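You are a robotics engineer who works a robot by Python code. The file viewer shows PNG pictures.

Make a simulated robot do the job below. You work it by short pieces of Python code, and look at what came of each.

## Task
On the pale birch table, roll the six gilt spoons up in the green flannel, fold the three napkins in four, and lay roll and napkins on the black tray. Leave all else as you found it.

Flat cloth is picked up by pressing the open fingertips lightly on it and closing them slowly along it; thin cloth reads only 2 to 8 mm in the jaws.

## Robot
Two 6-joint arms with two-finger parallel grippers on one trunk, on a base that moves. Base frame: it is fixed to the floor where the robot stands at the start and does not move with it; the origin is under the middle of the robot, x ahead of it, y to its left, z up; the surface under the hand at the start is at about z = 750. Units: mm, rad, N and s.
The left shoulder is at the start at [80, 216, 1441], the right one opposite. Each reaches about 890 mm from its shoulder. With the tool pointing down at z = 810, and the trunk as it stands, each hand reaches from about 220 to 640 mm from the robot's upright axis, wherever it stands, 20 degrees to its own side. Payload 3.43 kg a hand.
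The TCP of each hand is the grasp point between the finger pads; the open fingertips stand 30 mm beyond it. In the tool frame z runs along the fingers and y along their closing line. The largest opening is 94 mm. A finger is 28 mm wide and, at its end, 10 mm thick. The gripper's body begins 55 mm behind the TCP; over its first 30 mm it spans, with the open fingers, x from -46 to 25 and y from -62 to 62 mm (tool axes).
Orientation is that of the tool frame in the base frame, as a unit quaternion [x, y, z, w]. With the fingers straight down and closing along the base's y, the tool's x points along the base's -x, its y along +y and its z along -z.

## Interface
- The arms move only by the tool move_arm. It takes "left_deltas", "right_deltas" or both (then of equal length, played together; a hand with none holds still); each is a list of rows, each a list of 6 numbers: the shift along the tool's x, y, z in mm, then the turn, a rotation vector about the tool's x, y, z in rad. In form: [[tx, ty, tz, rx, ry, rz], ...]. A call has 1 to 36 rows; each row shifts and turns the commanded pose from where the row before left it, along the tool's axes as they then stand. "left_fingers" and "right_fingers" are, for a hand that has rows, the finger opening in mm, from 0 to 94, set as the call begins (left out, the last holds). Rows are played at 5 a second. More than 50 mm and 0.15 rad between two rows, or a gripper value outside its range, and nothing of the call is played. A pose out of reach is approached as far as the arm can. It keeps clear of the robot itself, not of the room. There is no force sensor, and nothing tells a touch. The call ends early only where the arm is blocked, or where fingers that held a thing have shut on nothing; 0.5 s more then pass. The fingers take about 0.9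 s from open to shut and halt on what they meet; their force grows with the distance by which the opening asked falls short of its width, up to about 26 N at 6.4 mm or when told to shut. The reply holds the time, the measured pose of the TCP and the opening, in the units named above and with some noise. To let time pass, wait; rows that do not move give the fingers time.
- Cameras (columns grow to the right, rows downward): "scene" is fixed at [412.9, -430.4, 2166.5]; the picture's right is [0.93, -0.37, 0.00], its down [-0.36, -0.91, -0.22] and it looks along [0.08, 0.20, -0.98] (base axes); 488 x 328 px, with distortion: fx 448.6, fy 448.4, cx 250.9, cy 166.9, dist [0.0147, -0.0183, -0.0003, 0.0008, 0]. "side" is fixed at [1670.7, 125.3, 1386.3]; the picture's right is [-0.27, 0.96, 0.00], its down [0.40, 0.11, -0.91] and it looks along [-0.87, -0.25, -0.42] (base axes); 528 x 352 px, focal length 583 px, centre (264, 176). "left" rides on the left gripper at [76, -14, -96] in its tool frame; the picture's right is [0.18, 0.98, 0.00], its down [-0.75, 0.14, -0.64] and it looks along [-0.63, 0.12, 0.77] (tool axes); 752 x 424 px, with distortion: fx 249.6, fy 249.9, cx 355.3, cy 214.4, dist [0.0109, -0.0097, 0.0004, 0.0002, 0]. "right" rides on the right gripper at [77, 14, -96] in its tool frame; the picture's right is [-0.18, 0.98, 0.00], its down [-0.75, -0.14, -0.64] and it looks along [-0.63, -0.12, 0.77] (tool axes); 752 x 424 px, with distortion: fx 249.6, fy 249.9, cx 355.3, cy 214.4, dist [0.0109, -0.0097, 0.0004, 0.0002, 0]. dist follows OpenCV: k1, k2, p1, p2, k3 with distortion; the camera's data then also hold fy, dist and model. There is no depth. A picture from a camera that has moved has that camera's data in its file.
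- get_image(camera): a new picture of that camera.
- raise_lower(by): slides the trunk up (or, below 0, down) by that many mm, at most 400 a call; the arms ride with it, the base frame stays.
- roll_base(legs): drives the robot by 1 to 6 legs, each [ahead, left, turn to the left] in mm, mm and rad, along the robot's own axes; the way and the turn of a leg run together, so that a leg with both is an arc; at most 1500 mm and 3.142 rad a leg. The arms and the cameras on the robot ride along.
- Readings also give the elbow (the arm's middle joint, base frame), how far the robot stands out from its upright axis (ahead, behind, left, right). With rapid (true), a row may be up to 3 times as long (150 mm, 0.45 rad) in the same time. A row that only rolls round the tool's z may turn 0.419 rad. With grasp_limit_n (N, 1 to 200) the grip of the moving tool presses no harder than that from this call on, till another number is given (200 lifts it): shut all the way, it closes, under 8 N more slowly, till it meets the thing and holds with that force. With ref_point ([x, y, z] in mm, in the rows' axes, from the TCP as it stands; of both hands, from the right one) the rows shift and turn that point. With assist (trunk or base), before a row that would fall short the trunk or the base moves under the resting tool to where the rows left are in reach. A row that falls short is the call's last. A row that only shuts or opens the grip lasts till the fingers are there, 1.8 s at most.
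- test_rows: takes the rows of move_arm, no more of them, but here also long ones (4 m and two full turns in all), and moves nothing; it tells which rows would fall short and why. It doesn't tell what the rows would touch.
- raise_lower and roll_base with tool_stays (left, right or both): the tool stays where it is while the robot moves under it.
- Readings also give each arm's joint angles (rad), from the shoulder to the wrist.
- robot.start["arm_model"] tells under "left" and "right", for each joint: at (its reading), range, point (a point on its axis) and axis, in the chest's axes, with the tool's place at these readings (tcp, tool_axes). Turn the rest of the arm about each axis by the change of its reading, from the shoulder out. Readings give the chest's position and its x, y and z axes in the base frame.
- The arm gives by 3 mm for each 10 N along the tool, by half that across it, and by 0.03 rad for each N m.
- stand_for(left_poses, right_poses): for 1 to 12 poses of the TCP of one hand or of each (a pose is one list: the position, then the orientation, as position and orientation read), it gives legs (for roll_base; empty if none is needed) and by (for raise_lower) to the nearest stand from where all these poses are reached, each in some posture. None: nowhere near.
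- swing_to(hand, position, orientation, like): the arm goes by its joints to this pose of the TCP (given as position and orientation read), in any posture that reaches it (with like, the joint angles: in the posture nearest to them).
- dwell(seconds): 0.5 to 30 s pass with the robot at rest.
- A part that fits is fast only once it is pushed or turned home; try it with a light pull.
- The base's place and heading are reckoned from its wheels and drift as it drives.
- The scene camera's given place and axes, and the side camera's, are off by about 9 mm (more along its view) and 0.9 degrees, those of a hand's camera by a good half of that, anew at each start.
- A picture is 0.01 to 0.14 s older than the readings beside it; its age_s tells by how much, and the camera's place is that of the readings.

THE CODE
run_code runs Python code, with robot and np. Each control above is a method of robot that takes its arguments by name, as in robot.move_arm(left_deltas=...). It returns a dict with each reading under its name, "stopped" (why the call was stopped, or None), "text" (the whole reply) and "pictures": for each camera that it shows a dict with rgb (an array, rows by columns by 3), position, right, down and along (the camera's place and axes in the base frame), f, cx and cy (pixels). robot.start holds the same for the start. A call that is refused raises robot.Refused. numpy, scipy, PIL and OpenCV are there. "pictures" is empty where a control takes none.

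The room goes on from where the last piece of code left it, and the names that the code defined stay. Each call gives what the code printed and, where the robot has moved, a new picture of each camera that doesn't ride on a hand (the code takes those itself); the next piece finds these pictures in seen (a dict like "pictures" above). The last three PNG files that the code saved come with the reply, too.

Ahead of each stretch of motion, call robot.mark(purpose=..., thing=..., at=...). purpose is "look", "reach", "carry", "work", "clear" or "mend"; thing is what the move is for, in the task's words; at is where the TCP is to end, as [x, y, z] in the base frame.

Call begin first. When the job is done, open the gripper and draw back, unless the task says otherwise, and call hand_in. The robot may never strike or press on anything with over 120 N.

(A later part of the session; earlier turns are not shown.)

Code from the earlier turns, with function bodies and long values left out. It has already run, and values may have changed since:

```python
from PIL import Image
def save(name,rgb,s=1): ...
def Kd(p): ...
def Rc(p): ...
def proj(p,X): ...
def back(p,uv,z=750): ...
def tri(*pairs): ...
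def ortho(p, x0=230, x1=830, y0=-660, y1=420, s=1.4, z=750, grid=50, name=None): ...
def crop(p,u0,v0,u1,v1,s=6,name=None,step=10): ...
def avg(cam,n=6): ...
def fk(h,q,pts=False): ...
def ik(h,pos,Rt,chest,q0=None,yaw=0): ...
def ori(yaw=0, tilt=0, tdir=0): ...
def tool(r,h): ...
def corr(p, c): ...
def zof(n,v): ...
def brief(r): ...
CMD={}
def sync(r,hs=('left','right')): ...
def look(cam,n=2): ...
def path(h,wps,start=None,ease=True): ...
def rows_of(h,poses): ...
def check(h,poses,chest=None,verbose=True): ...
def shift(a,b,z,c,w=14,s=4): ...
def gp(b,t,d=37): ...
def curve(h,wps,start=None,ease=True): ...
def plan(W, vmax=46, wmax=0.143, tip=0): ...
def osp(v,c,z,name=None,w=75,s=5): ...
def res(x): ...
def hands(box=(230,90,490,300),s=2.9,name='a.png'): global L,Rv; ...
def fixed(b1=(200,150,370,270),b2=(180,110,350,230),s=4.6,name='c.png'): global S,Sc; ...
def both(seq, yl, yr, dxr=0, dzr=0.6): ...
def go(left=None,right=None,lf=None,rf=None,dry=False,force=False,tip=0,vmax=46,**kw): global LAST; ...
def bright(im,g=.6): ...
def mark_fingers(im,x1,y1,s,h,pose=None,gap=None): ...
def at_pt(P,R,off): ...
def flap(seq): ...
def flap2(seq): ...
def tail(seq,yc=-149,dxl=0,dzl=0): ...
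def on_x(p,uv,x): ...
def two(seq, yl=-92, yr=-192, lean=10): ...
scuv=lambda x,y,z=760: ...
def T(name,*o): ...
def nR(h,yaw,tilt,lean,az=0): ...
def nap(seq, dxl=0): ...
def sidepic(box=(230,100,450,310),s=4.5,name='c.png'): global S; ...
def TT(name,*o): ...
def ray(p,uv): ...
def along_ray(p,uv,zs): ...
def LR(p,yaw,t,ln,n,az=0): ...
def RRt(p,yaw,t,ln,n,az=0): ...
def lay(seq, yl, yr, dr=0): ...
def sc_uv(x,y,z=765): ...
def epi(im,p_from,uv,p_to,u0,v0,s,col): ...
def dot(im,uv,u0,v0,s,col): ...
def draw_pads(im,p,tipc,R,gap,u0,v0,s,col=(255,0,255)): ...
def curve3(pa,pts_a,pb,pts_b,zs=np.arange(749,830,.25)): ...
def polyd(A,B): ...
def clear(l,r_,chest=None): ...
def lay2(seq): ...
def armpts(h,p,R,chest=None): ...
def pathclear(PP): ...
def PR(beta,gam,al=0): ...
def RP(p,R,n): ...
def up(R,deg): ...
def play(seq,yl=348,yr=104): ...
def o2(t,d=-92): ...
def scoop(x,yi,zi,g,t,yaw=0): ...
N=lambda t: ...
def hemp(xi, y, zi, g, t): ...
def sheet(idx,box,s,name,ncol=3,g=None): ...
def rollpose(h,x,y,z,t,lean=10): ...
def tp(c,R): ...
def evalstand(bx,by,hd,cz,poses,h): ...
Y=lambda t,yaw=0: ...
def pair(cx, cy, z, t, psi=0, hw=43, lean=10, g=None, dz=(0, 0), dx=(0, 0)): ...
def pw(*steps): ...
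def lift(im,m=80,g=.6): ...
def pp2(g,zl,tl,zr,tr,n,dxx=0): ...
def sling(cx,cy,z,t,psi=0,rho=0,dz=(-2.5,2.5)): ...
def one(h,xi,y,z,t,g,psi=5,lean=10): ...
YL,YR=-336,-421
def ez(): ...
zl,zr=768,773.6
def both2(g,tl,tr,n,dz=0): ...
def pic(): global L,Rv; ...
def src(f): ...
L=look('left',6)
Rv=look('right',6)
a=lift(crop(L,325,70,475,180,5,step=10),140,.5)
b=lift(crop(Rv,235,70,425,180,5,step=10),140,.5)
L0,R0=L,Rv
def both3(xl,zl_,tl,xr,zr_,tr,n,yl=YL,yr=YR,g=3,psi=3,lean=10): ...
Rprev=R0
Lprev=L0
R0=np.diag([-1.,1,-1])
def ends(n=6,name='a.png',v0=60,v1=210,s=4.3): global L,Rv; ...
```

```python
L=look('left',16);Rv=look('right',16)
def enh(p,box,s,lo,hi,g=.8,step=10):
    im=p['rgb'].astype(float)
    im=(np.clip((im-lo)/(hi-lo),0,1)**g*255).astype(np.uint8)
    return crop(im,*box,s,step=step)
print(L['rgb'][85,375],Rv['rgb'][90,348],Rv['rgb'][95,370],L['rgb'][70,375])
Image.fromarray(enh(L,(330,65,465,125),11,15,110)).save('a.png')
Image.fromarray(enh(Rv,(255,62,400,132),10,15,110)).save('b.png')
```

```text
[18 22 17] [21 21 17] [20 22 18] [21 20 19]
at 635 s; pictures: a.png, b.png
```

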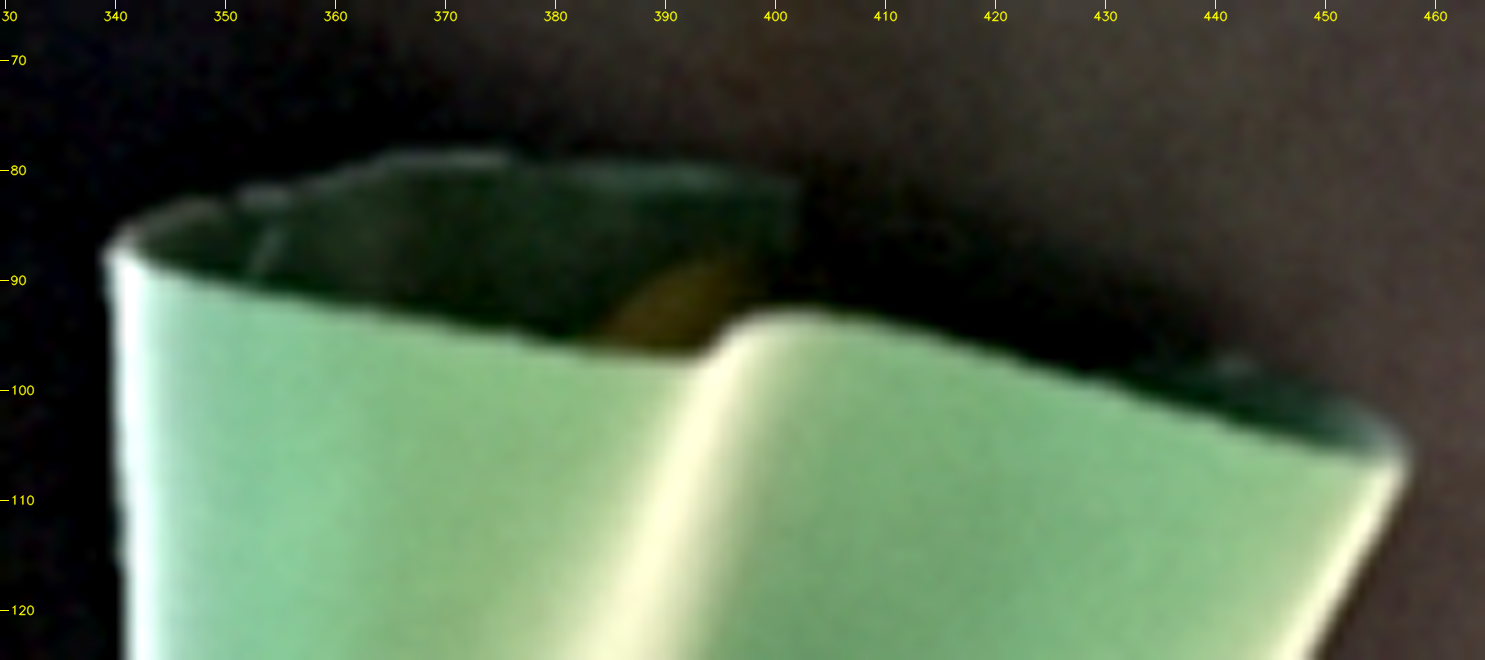

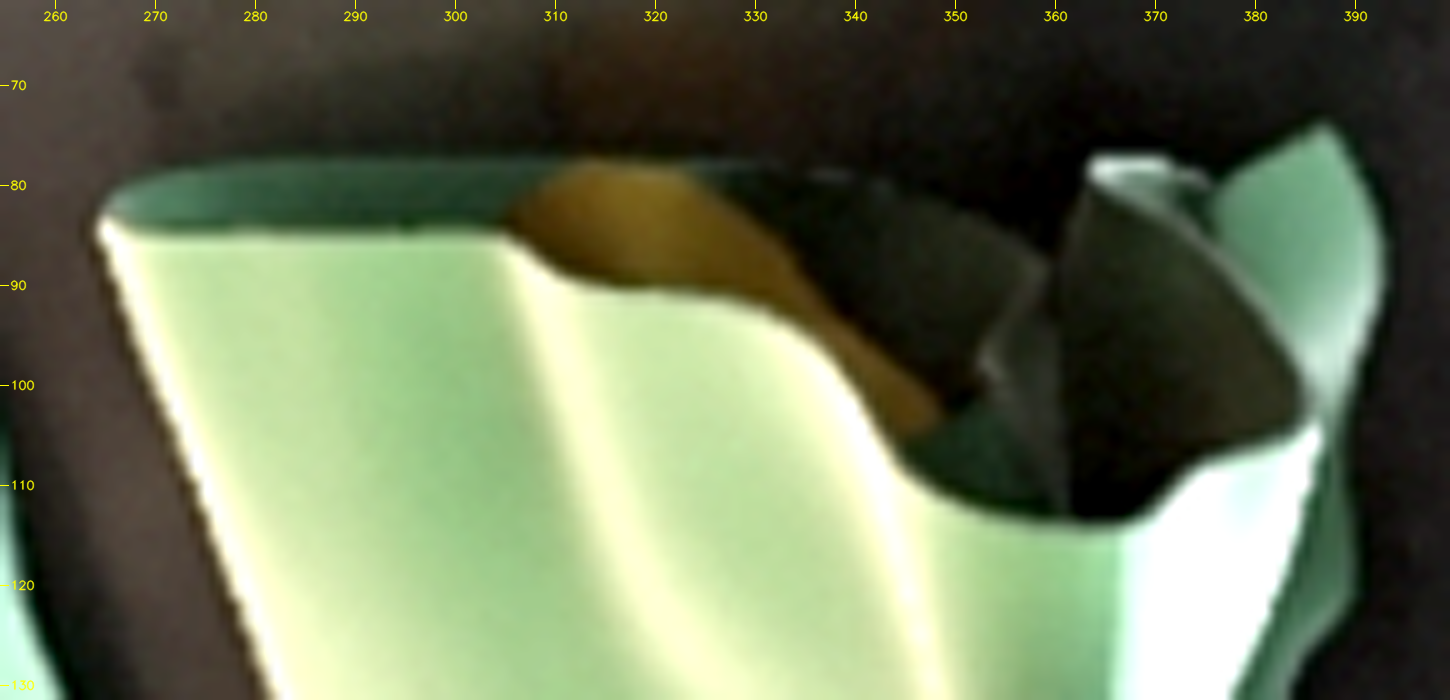

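```python
Image.fromarray(np.vstack([enh(L,(330,65,465,115),10,8,45),enh(Lprev,(330,80,465,135),10,8,45)])).save('a.png')
Image.fromarray(np.vstack([enh(Rv,(290,66,400,125),10,8,45),enh(Rprev,(300,82,410,125),10,8,45)])).save('b.png')
for nm,p,pts in (('R',Rv,[(265,83,760),(318,78,765),(340,79,757),(359,88,765),(353,98,775),(364,78,757),(387,74,757),(386,103,800),(348,103,770)]),('L',L,[(340,88,785),(395,90,765),(457,106,762),(402,81,757),(370,79,757),(355,84,770)])):
    for u,v,z in pts: print(nm,(u,v,z),np.round(back(p,(u,v),z),1))
```

```text
R (265, 83, 760) [ 479.9 -466.9  760. ]
R (318, 78, 765) [ 449.6 -467.2  765. ]
R (340, 79, 757) [ 438.8 -462.   757. ]
R (359, 88, 765) [ 428.7 -459.   765. ]
R (353, 98, 775) [ 432.3 -458.7  775. ]
R (364, 78, 757) [ 425.4 -460.6  757. ]
R (387, 74, 757) [ 412.5 -460.9  757. ]
R (386, 103, 800) [ 417.4 -466.1  800. ]
R (348, 103, 770) [ 435.6 -454.1  770. ]
L (340, 88, 785) [ 414.4 -283.7  785. ]
L (395, 90, 765) [ 444.4 -285.6  765. ]
L (457, 106, 762) [ 483.4 -286.   762. ]
L (402, 81, 757) [ 448.2 -283.   757. ]
L (370, 79, 757) [ 430.3 -286.7  757. ]
L (355, 84, 770) [ 421.9 -286.2  770. ]
at 635 s; pictures: a.png, b.png
```

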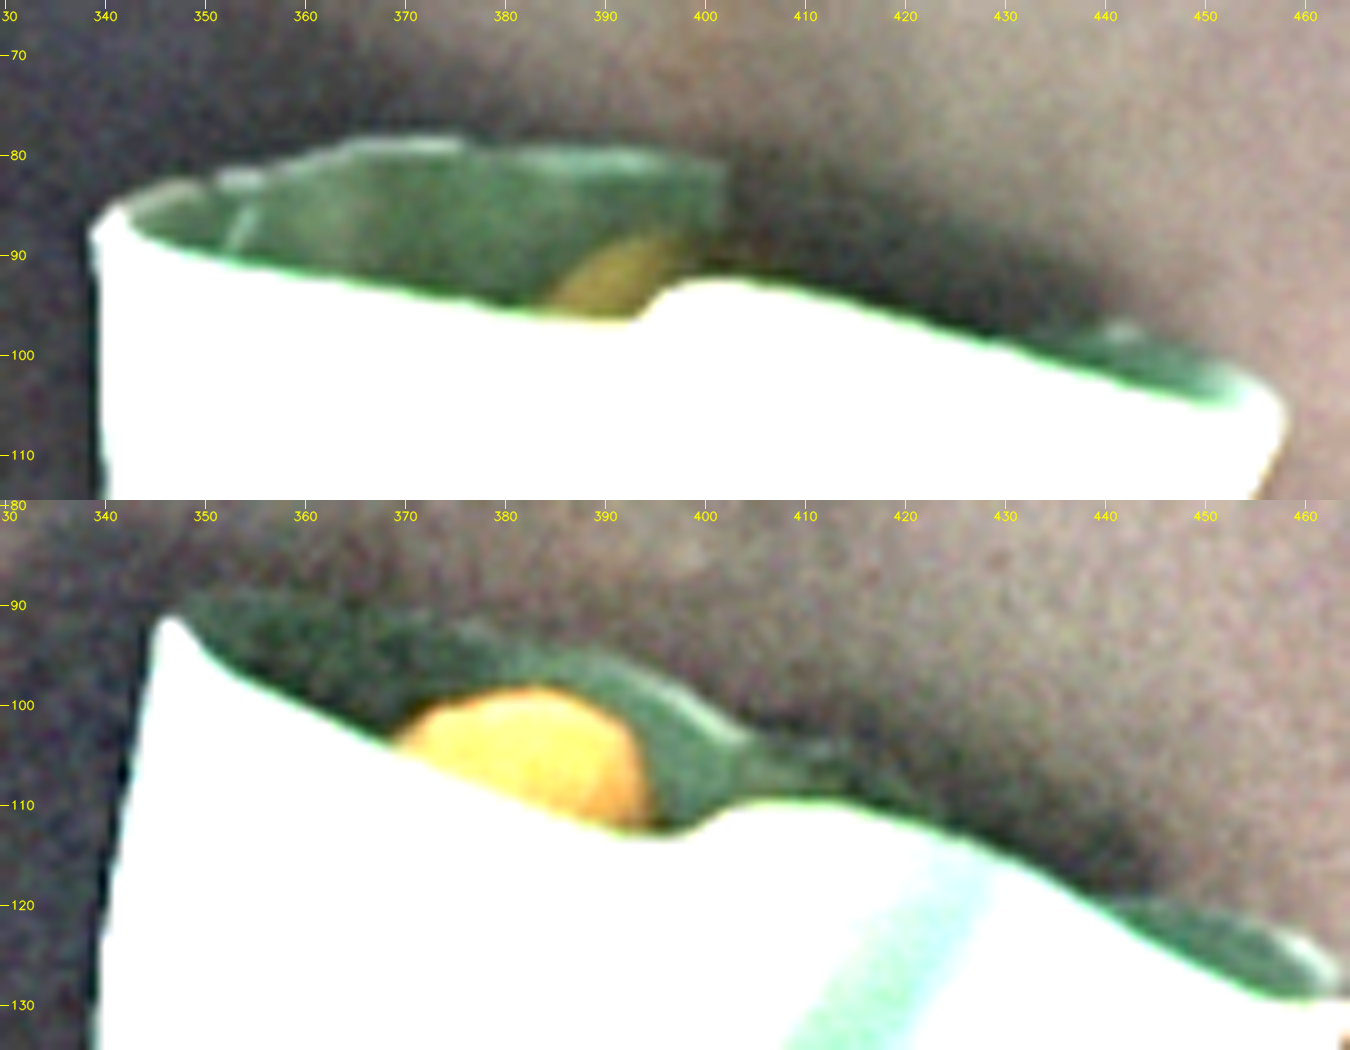

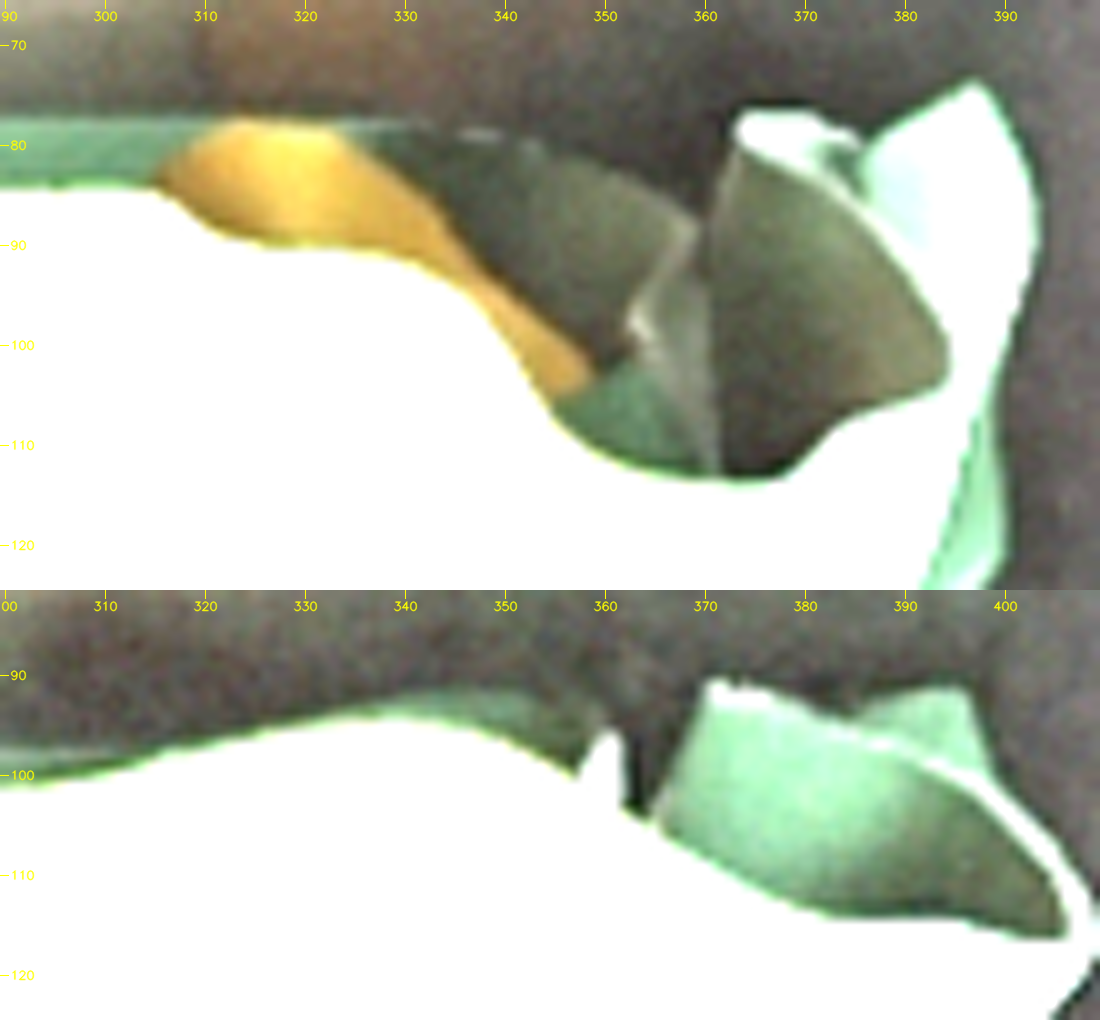

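```python
for z in (757,762,767,772,777,782):
    X=back(Rprev,(360.5,95.5),z);X2=back(Rprev,(362,103),z)
    print(z,np.round(X,1),'static->',np.round(proj(Rv,X),1),np.round(proj(Rv,X2),1),' risen10->',np.round(proj(Rv,X+[1,0,10]),1),' risen21->',np.round(proj(Rv,X+[3,0,21]),1))
for z in (757,765,772,780,788):
    print(z,[np.round(back(Rv,uv,z),1) for uv in ((359,88),(353,98),(361,113),(364,78),(387,74))])
for z in (757,765,772,780,788):
    print('L',z,[np.round(back(L,uv,z),1) for uv in ((353,83),(352,90),(340,88),(370,79))])
Sc=look('scene',8);S=look('side',8)
Image.fromarray(lift(crop(Sc,225,205,305,295,11,step=10),150,.6)).save('a.png')
Image.fromarray(lift(crop(S,150,140,255,205,13,step=10),130,.6)).save('c.png')
```

```text
757 [ 426.9 -461.1  757. ] static-> [361.2  77.5] [362.6  84.6]  risen10-> [360.2  85.5]  risen21-> [357.1  95.4]
762 [ 426.6 -463.4  762. ] static-> [361.6  76.7] [362.9  83.9]  risen10-> [360.5  85. ]  risen21-> [357.3  95.3]
767 [ 426.4 -465.7  767. ] static-> [362.   75.9] [363.3  83.1]  risen10-> [360.8  84.5]  risen21-> [357.6  95.3]
772 [ 426.2 -468.   772. ] static-> [362.3  75.1] [363.7  82.2]  risen10-> [361.2  84. ]  risen21-> [357.8  95.2]
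777 [ 425.9 -470.3  777. ] static-> [362.8  74.2] [364.1  81.3]  risen10-> [361.6  83.4]  risen21-> [358.1  95.1]
782 [ 425.7 -472.6  782. ] static-> [363.2  73.2] [364.5  80.3]  risen10-> [362.1  82.7]  risen21-> [358.4  94.9]
757 [array([ 428.8, -455.6,  757. ]), array([ 433. , -450.4,  757. ]), array([ 429.4, -440.4,  757. ]), array([ 425.4, -460.6,  757. ]), array([ 412.5, -460.9,  757. ])]
765 [array([ 428.7, -459. ,  765. ]), array([ 432.7, -454.1,  765. ]), array([ 429.2, -444.7,  765. ]), array([ 425.4, -463.7,  765. ]), array([ 413.2, -464. ,  765. ])]
772 [array([ 428.6, -462. ,  772. ]), array([ 432.4, -457.3,  772. ]), array([ 429.1, -448.4,  772. ]), array([ 425.5, -466.5,  772. ]), array([ 413.9, -466.7,  772. ])]
780 [array([ 428.5, -465.4,  780. ]), array([ 432., -461.,  780.]), array([ 428.9, -452.6,  780. ]), array([ 425.6, -469.7,  780. ]), array([ 414.7, -469.9,  780. ])]
788 [array([ 428.4, -468.8,  788. ]), array([ 431.7, -464.7,  788. ]), array([ 428.8, -456.8,  788. ]), array([ 425.6, -472.8,  788. ]), array([ 415.4, -473. ,  788. ])]
L 757 [array([ 421.5, -291.3,  757. ]), array([ 421.8, -295.3,  757. ]), array([ 414.8, -296. ,  757. ]), array([ 430.3, -286.7,  757. ])]
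L 765 [array([ 421. , -288.1,  765. ]), array([ 421.4, -291.8,  765. ]), array([ 414.7, -292.5,  765. ]), array([ 429.4, -283.7,  765. ])]
L 772 [array([ 420.6, -285.2,  772. ]), array([ 421. , -288.8,  772. ]), array([ 414.6, -289.4,  772. ]), array([ 428.6, -281. ,  772. ])]
L 780 [array([ 420.2, -281.9,  780. ]), array([ 420.5, -285.3,  780. ]), array([ 414.5, -285.9,  780. ]), array([ 427.7, -278. ,  780. ])]
L 788 [array([ 419.7, -278.7,  788. ]), array([ 420. , -281.8,  788. ]), array([ 414.4, -282.4,  788. ]), array([ 426.7, -275. ,  788. ])]
at 635 s; pictures: a.png, c.png
```

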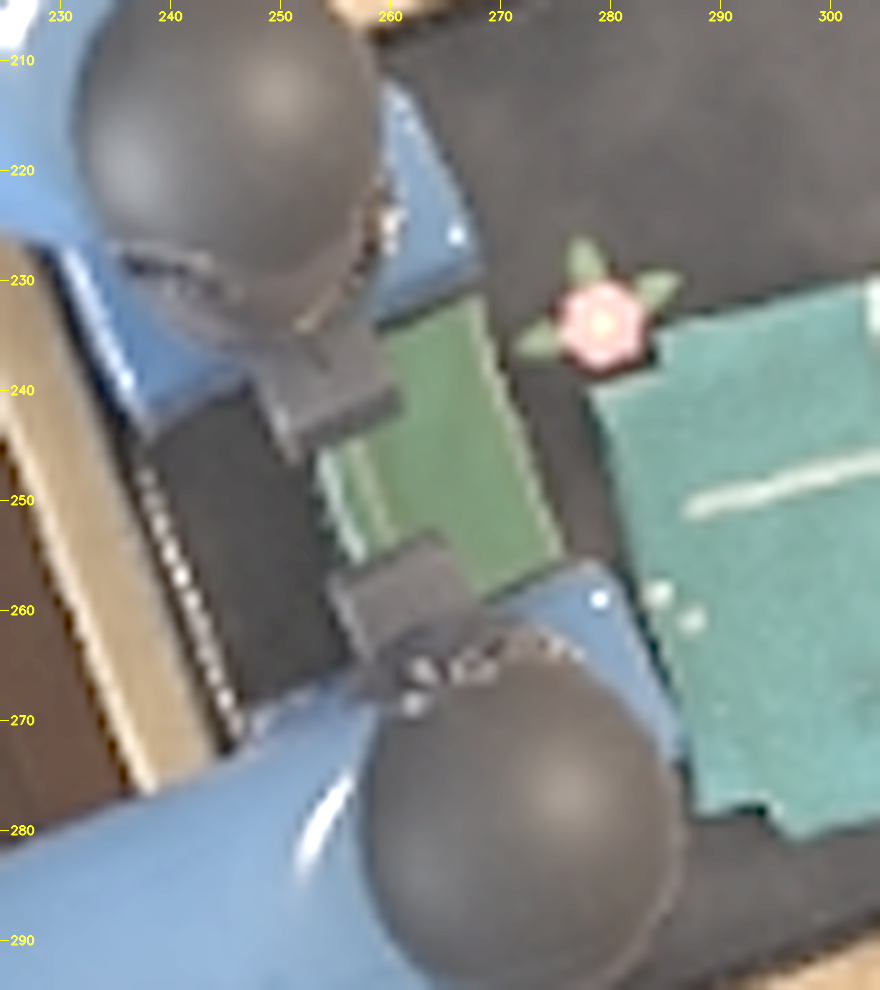

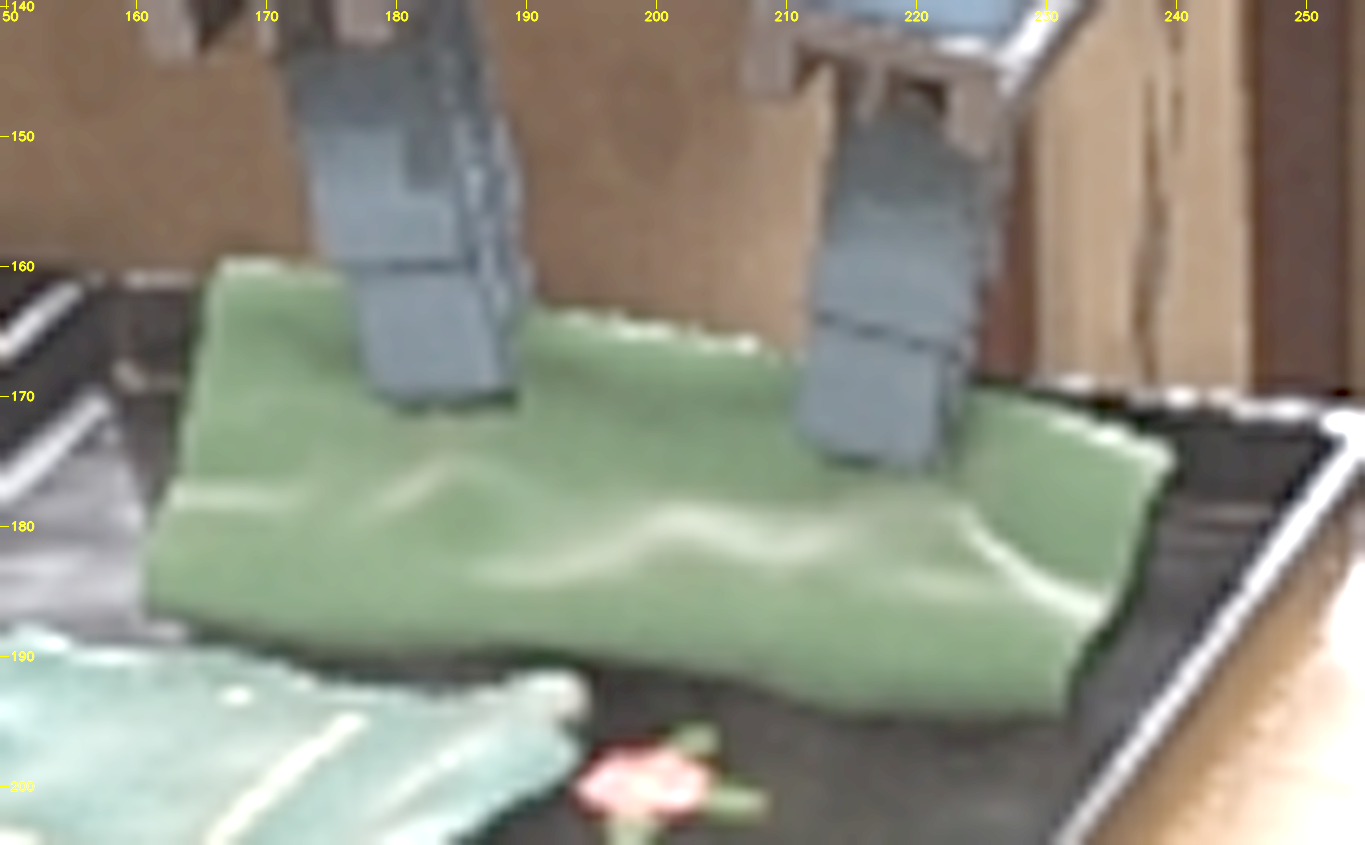

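```python
Lprev,Rprev=L,Rv
robot.mark(purpose="mend",thing="flannel roll (wind it tighter)",at=[412,-331,831])
r=go(**both3(416,801,0,417,805,0,5))
ends(8,v0=50,v1=200)
Image.fromarray(np.vstack([enh(L,(320,55,465,115),9,8,60),enh(Rv,(255,55,400,125),9,8,60)])).save('b.png')
sidepic((140,130,260,210),10,'c.png')
```

```text
t=636.1 stop=None | l [413.4, -330.6, 830.9] gap 2.5 err [-0.8, 0.3, 0.4] 0.003 | r [415.1, -426.1, 834.7] gap 2.8 err [-0.7, 0.2, 0.2] 0.009
at 636 s; pictures: scene, side, a.png, b.png, c.png
```

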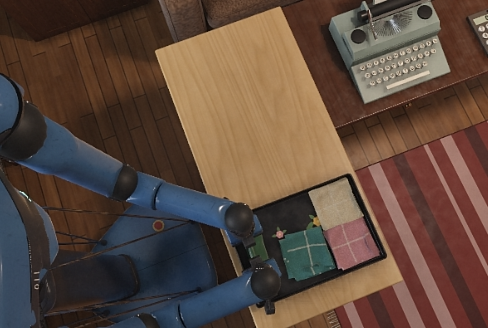

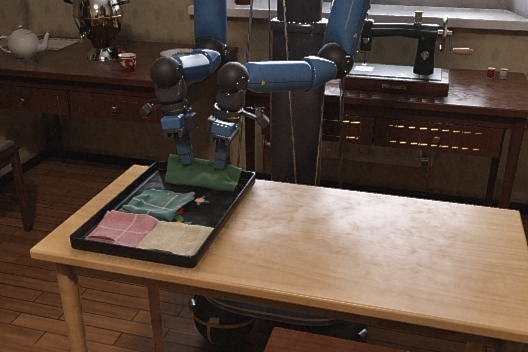

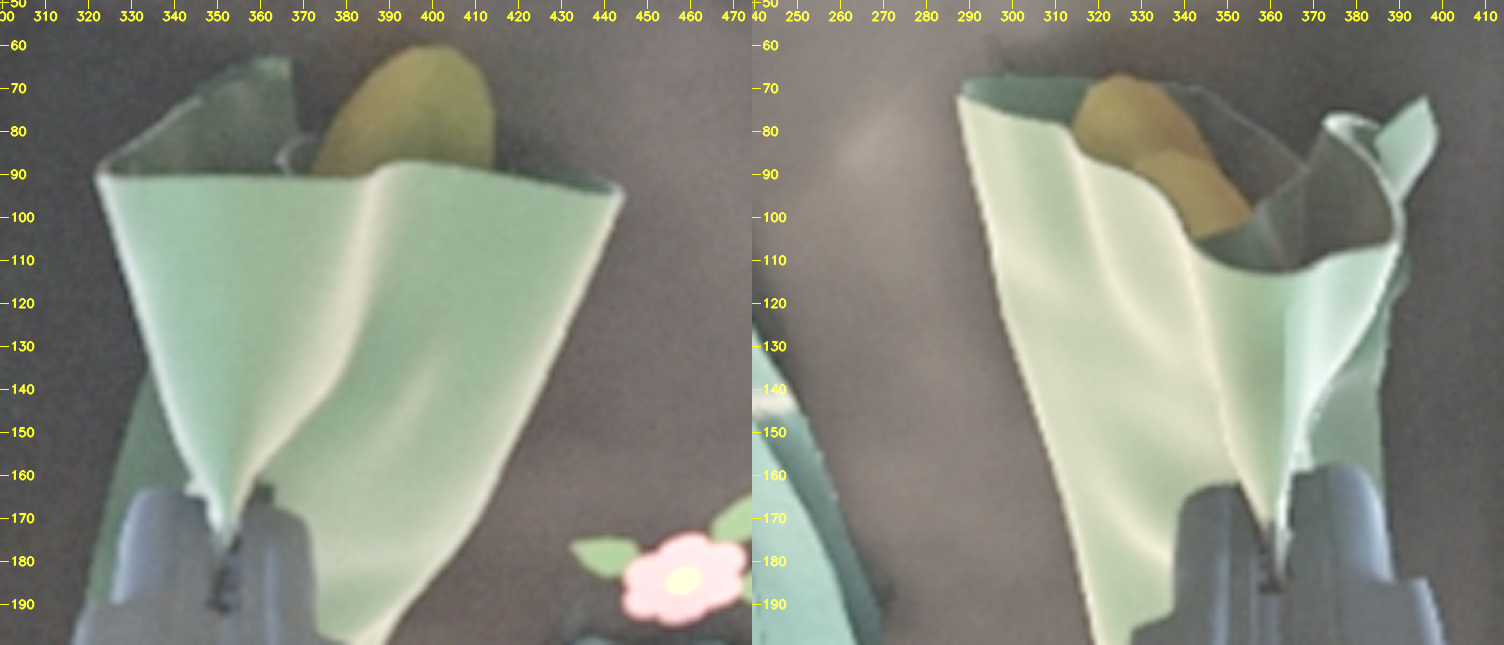

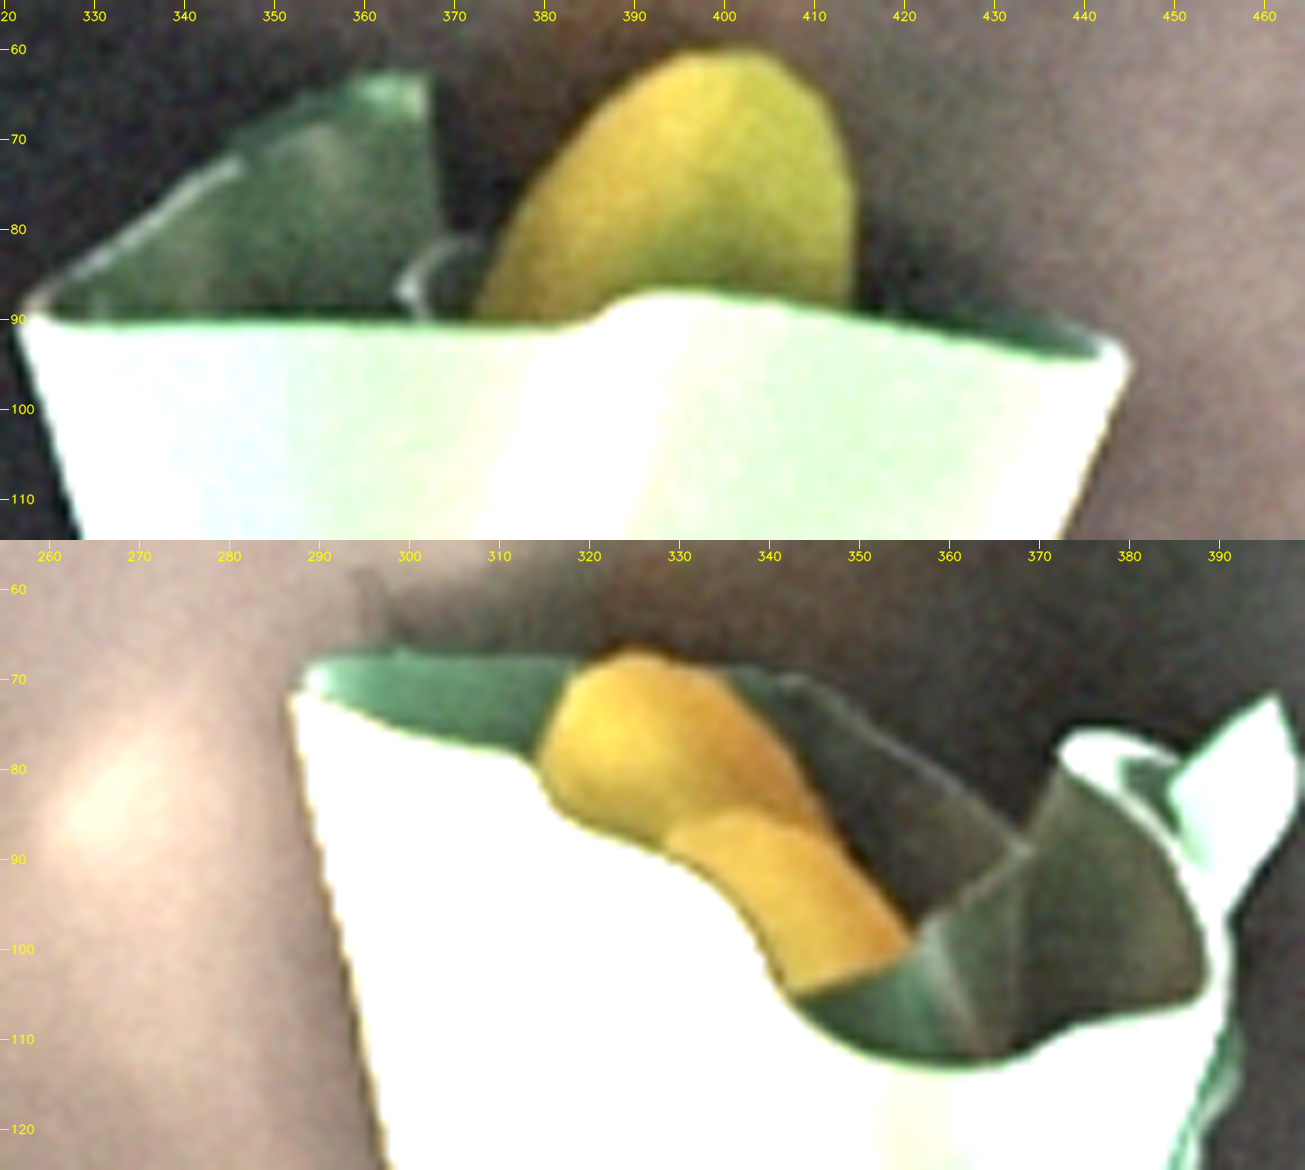

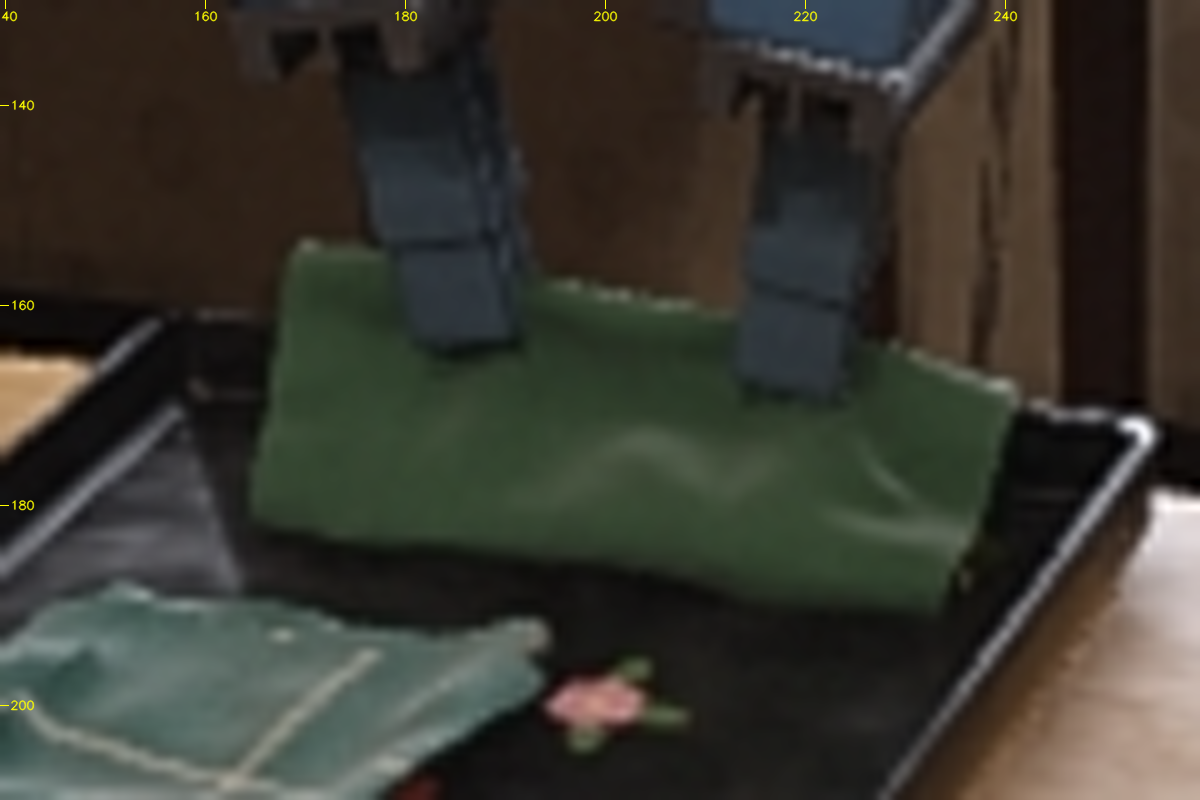

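```python
for nm,p,pts in (('R',Rv,[(287,71,760),(325,67,762),(342,70,757),(368,89,780),(368,89,790),(357,98,790),(342,105,790),(373,78,775),(396,72,765),(389,103,812)]),('L',L,[(322,90,795),(402,60,762),(395,80,760),(373,90,760),(414,85,760),(445,95,762),(367,63,757),(369,82,757),(364,86,765),(364,86,775),(372,81,760),(435,90,757)])):
    for u,v,z in pts: print(nm,(u,v,z),np.round(back(p,(u,v),z),1))
S=look('side',10)
Image.fromarray(lift(crop(S,215,150,255,200,20,step=5),110,.6)).save('c.png')
print(tri((L,(445,95)),(S,(233.5,189.5))),tri((L,(322,90)),(S,(241,168.5))),tri((L,(402,60)),(S,(236.5,186.5))))
print(tri((Rv,(287,71)),(S,(164.5,180.5))),tri((Rv,(389,103)),(S,(169.5,154))))
```

```text
R (287, 71, 760) [ 452.  -467.4  760. ]
R (325, 67, 762) [ 429.8 -467.   762. ]
R (342, 70, 757) [ 420.9 -462.4  757. ]
R (368, 89, 780) [ 407.3 -459.5  780. ]
R (368, 89, 790) [ 407.5 -463.9  790. ]
R (357, 98, 790) [ 413.4 -460.3  790. ]
R (342, 105, 790) [ 421.5 -457.8  790. ]
R (373, 78, 775) [ 404.  -462.6  775. ]
R (396, 72, 765) [ 390.5 -459.9  765. ]
R (389, 103, 812) [ 399.6 -466.4  812. ]
L (322, 90, 795) [ 389.5 -286.6  795. ]
L (402, 60, 762) [ 428.  -274.4  762. ]
L (395, 80, 760) [ 428.5 -285.9  760. ]
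L (373, 90, 760) [ 417.7 -294.7  760. ]
L (414, 85, 760) [ 440.5 -285.6  760. ]
L (445, 95, 762) [ 460.3 -285.5  762. ]
L (367, 63, 757) [ 410.3 -282.4  757. ]
L (369, 82, 757) [ 414.4 -292.1  757. ]
L (364, 86, 765) [ 411.3 -291.9  765. ]
L (364, 86, 775) [ 410.3 -287.8  775. ]
L (372, 81, 760) [ 415.6 -289.9  760. ]
L (435, 90, 757) [ 454.9 -286.1  757. ]
(array([ 458.65326947, -284.52288707,  766.31295589]), [array([-0.3,  1.1]), array([0.2, 0.1])]) (array([ 389.33965432, -287.46216855,  792.9418642 ]), [array([ 0. , -0.1]), array([-0., -0.])]) (array([ 429.82860027, -281.05871593,  759.76895217]), [array([-1.9, 11.9]), array([2.2, 0.7])])
(array([ 451.43938901, -470.42430516,  764.72758239]), [array([-2.2, -2.7]), array([ 0.6, -0.2])]) (array([ 402.29803194, -473.14941449,  819.1117352 ]), [array([-5.3, -7.2]), array([ 1.1, -0.7])])
at 636 s; pictures: c.png
```

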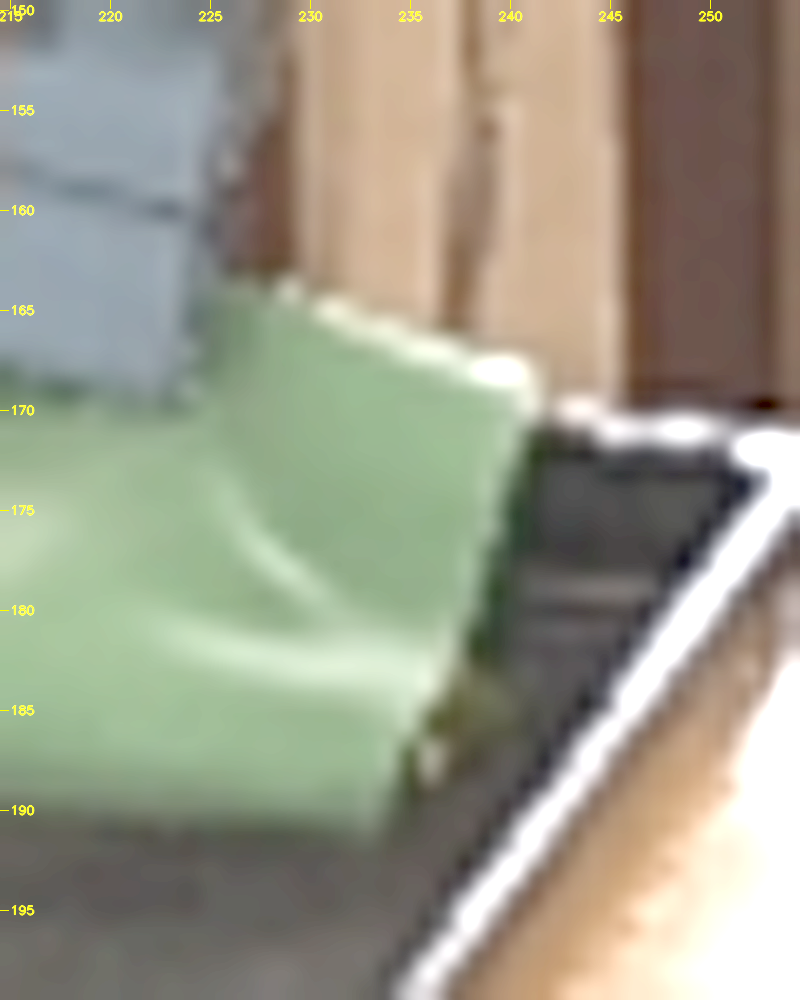

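```python
Lprev,Rprev=L,Rv
robot.mark(purpose="mend",thing="flannel roll (wind it tighter)",at=[391,-331,832])
r=go(**both3(393,802,0,396,804,0,6))
ends(8,v0=30,v1=180)
Image.fromarray(np.vstack([enh(L,(320,45,465,115),8,8,60),enh(Rv,(255,50,400,125),8,8,60)])).save('b.png')
sidepic((140,130,260,210),10,'c.png')
```

```text
left rows 6 max step 6 turn 0.000 ik err 0.0 margin 0.42 dq 0.02 elbow z 1025 [-0.71  0.12  1.6   0.13 -1.59 -0.8 ]
right rows 6 max step 5 turn 0.000 ik err 0.0 margin 0.26 dq 0.01 elbow z 1017 [-0.02 -0.13  1.87  0.18 -1.75 -1.57]
t=637.7 stop=None | l [389.9, -330.6, 832.2] gap 2.5 err [-1.3, 0.3, 0.7] 0.003 | r [394.2, -426.7, 833.6] gap 2.8 err [-0.6, -0.4, 0.1] 0.009
at 638 s; pictures: scene, side, a.png, b.png, c.png
```

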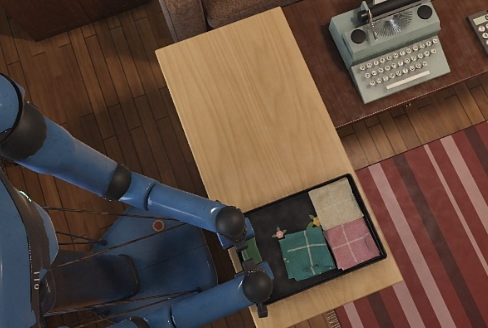

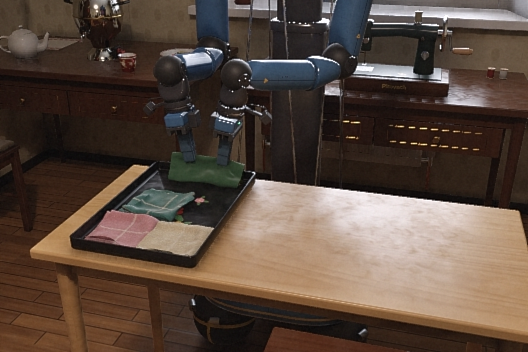

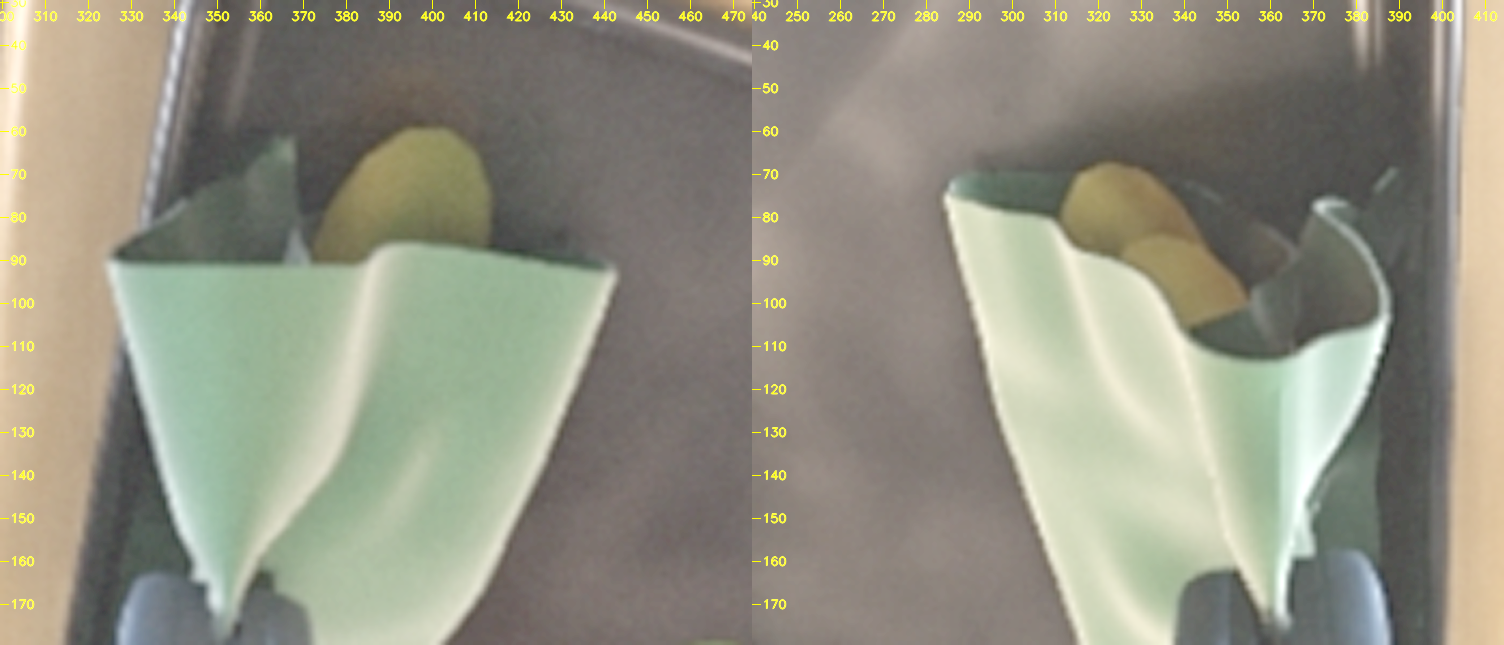

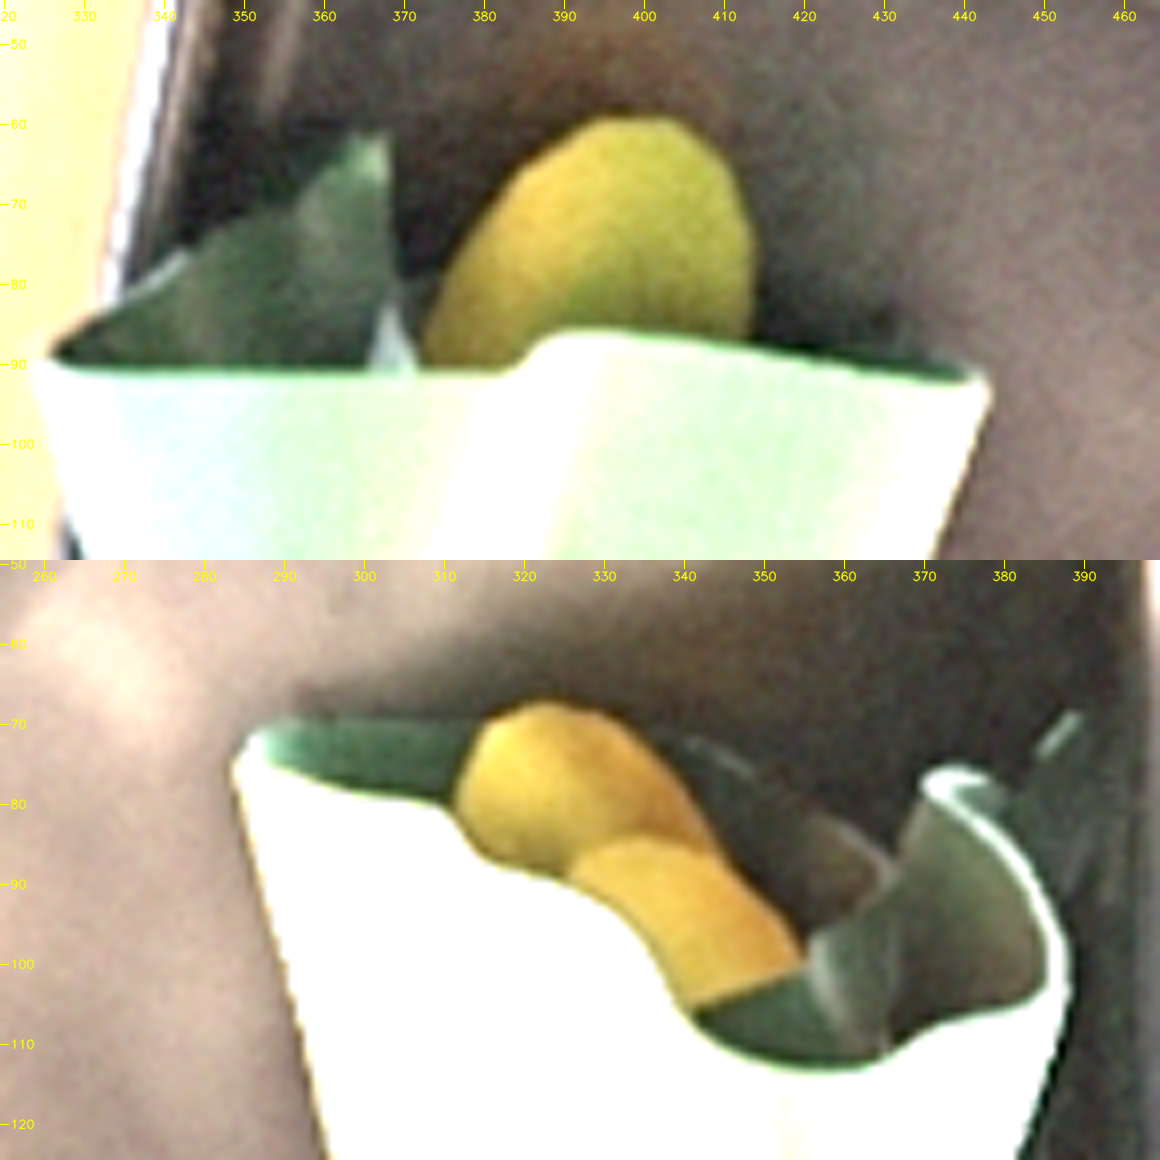

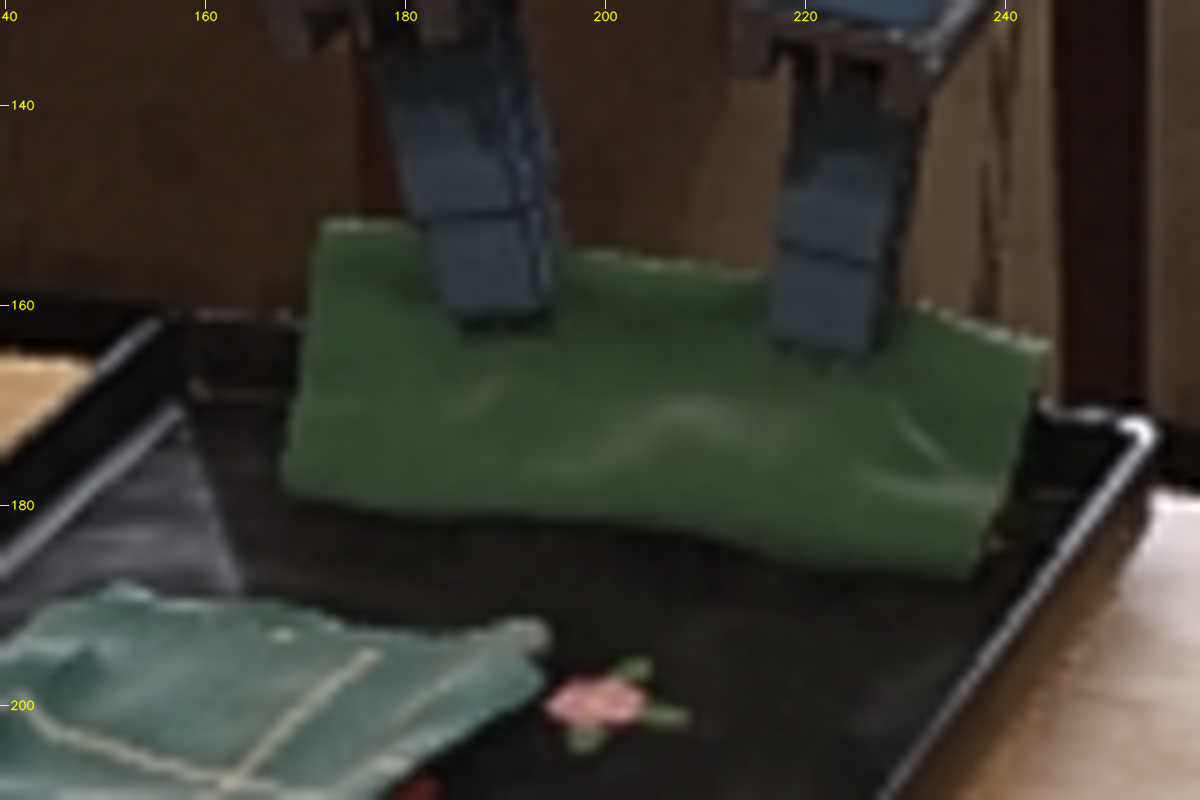

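```python
def bite(h,x,y,z,t,psi=3,lean=10):
    c,R=one(h,x,y,z,t,0,psi,lean); c=np.array([x,y,z],float); return c,R
def arc(*steps,dzr=2,dxr=3):
    return dict(left=[(*bite('left',x,YL,z,t),n) for x,z,t,n in steps],right=[(*bite('right',x+dxr,YR,z+dzr,t),n) for x,z,t,n in steps],tip=30)
A1=[(399,810,-3,2),(411,814,-10,2),(429,809,-22,3)]
A2=[(445,797,-33,3),(456,780,-40,3)]
PP=go(**arc(*A1,*A2),dry=True)
try: print(pathclear(PP))
except Exception as e: print(e)
```

```text
left rows 13 max step 10 turn 0.072 ik err 36.3 margin 0.15 dq 0.44 elbow z 1027 [-0.45  0.85  0.19  0.46 -1.58 -1.13]
right rows 13 max step 10 turn 0.072 ik err 13.1 margin 0.00 dq 0.19 elbow z 1017 [-0.03  0.61  0.6   0.17 -1.91 -1.53]
13 rows: left hand would fall short: row 12, 13 (row 12: the arm is stretched; short by 9.0 mm and 0.035 rad; the last pose is in reach with the trunk moved by -50.0 mm; with assist the robot looks for a place from which the rows are in reach)
right hand would fall short: row 7, 8, 9, 10 (row 7: joint 5 at its end (1 is at the shoulder); short by 8.0 mm and 0.07 rad; another posture of the arm reaches the last pose; with assist the robot looks for a place from which the rows are in reach)
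[85, 85, 85, 85, 85, 85, 85]
None
at 638 s; pictures: scene, side
```

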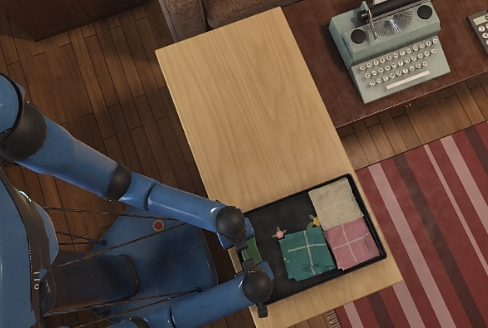

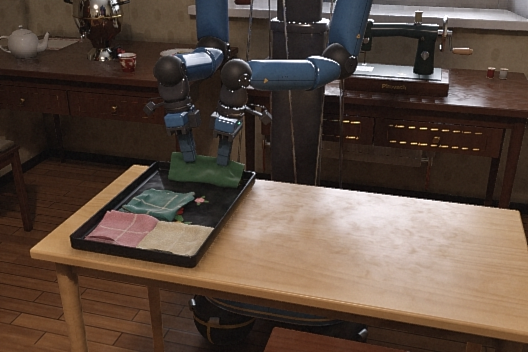

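```python
for ts in ((-1,-5,-12,-21,-30),(-1,-4,-10,-18,-27),(0,-3,-8,-15,-24)):
    A1=[(399,810,ts[0],2),(411,814,ts[1],2),(429,809,ts[2],3)]
    A2=[(445,797,ts[3],3),(456,780,ts[4],3)]
    print(ts);PP=go(**arc(*A1,*A2),dry=True)
```

```text
(-1, -5, -12, -21, -30)
left rows 13 max step 10 turn 0.064 ik err 0.1 margin 0.29 dq 0.22 elbow z 1026 [-0.48  0.7   0.52  0.41 -1.59 -1.06]
right rows 13 max step 10 turn 0.064 ik err 0.1 margin 0.03 dq 0.15 elbow z 1017 [-0.02  0.42  1.01  0.17 -1.95 -1.53]
13 rows: every row is in reach
(-1, -4, -10, -18, -27)
left rows 13 max step 10 turn 0.065 ik err 0.2 margin 0.31 dq 0.18 elbow z 1026 [-0.49  0.62  0.68  0.39 -1.62 -1.03]
right rows 13 max step 10 turn 0.065 ik err 0.1 margin 0.06 dq 0.13 elbow z 1017 [-0.02  0.37  1.09  0.17 -1.94 -1.53]
13 rows: every row is in reach
(0, -3, -8, -15, -24)
left rows 13 max step 10 turn 0.065 ik err 0.2 margin 0.33 dq 0.16 elbow z 1026 [-0.5   0.56  0.8   0.37 -1.63 -1.01]
right rows 13 max step 10 turn 0.065 ik err 0.2 margin 0.08 dq 0.13 elbow z 1017 [-0.02  0.33  1.17  0.17 -1.92 -1.54]
13 rows: every row is in reach
at 638 s; pictures: scene, side
```

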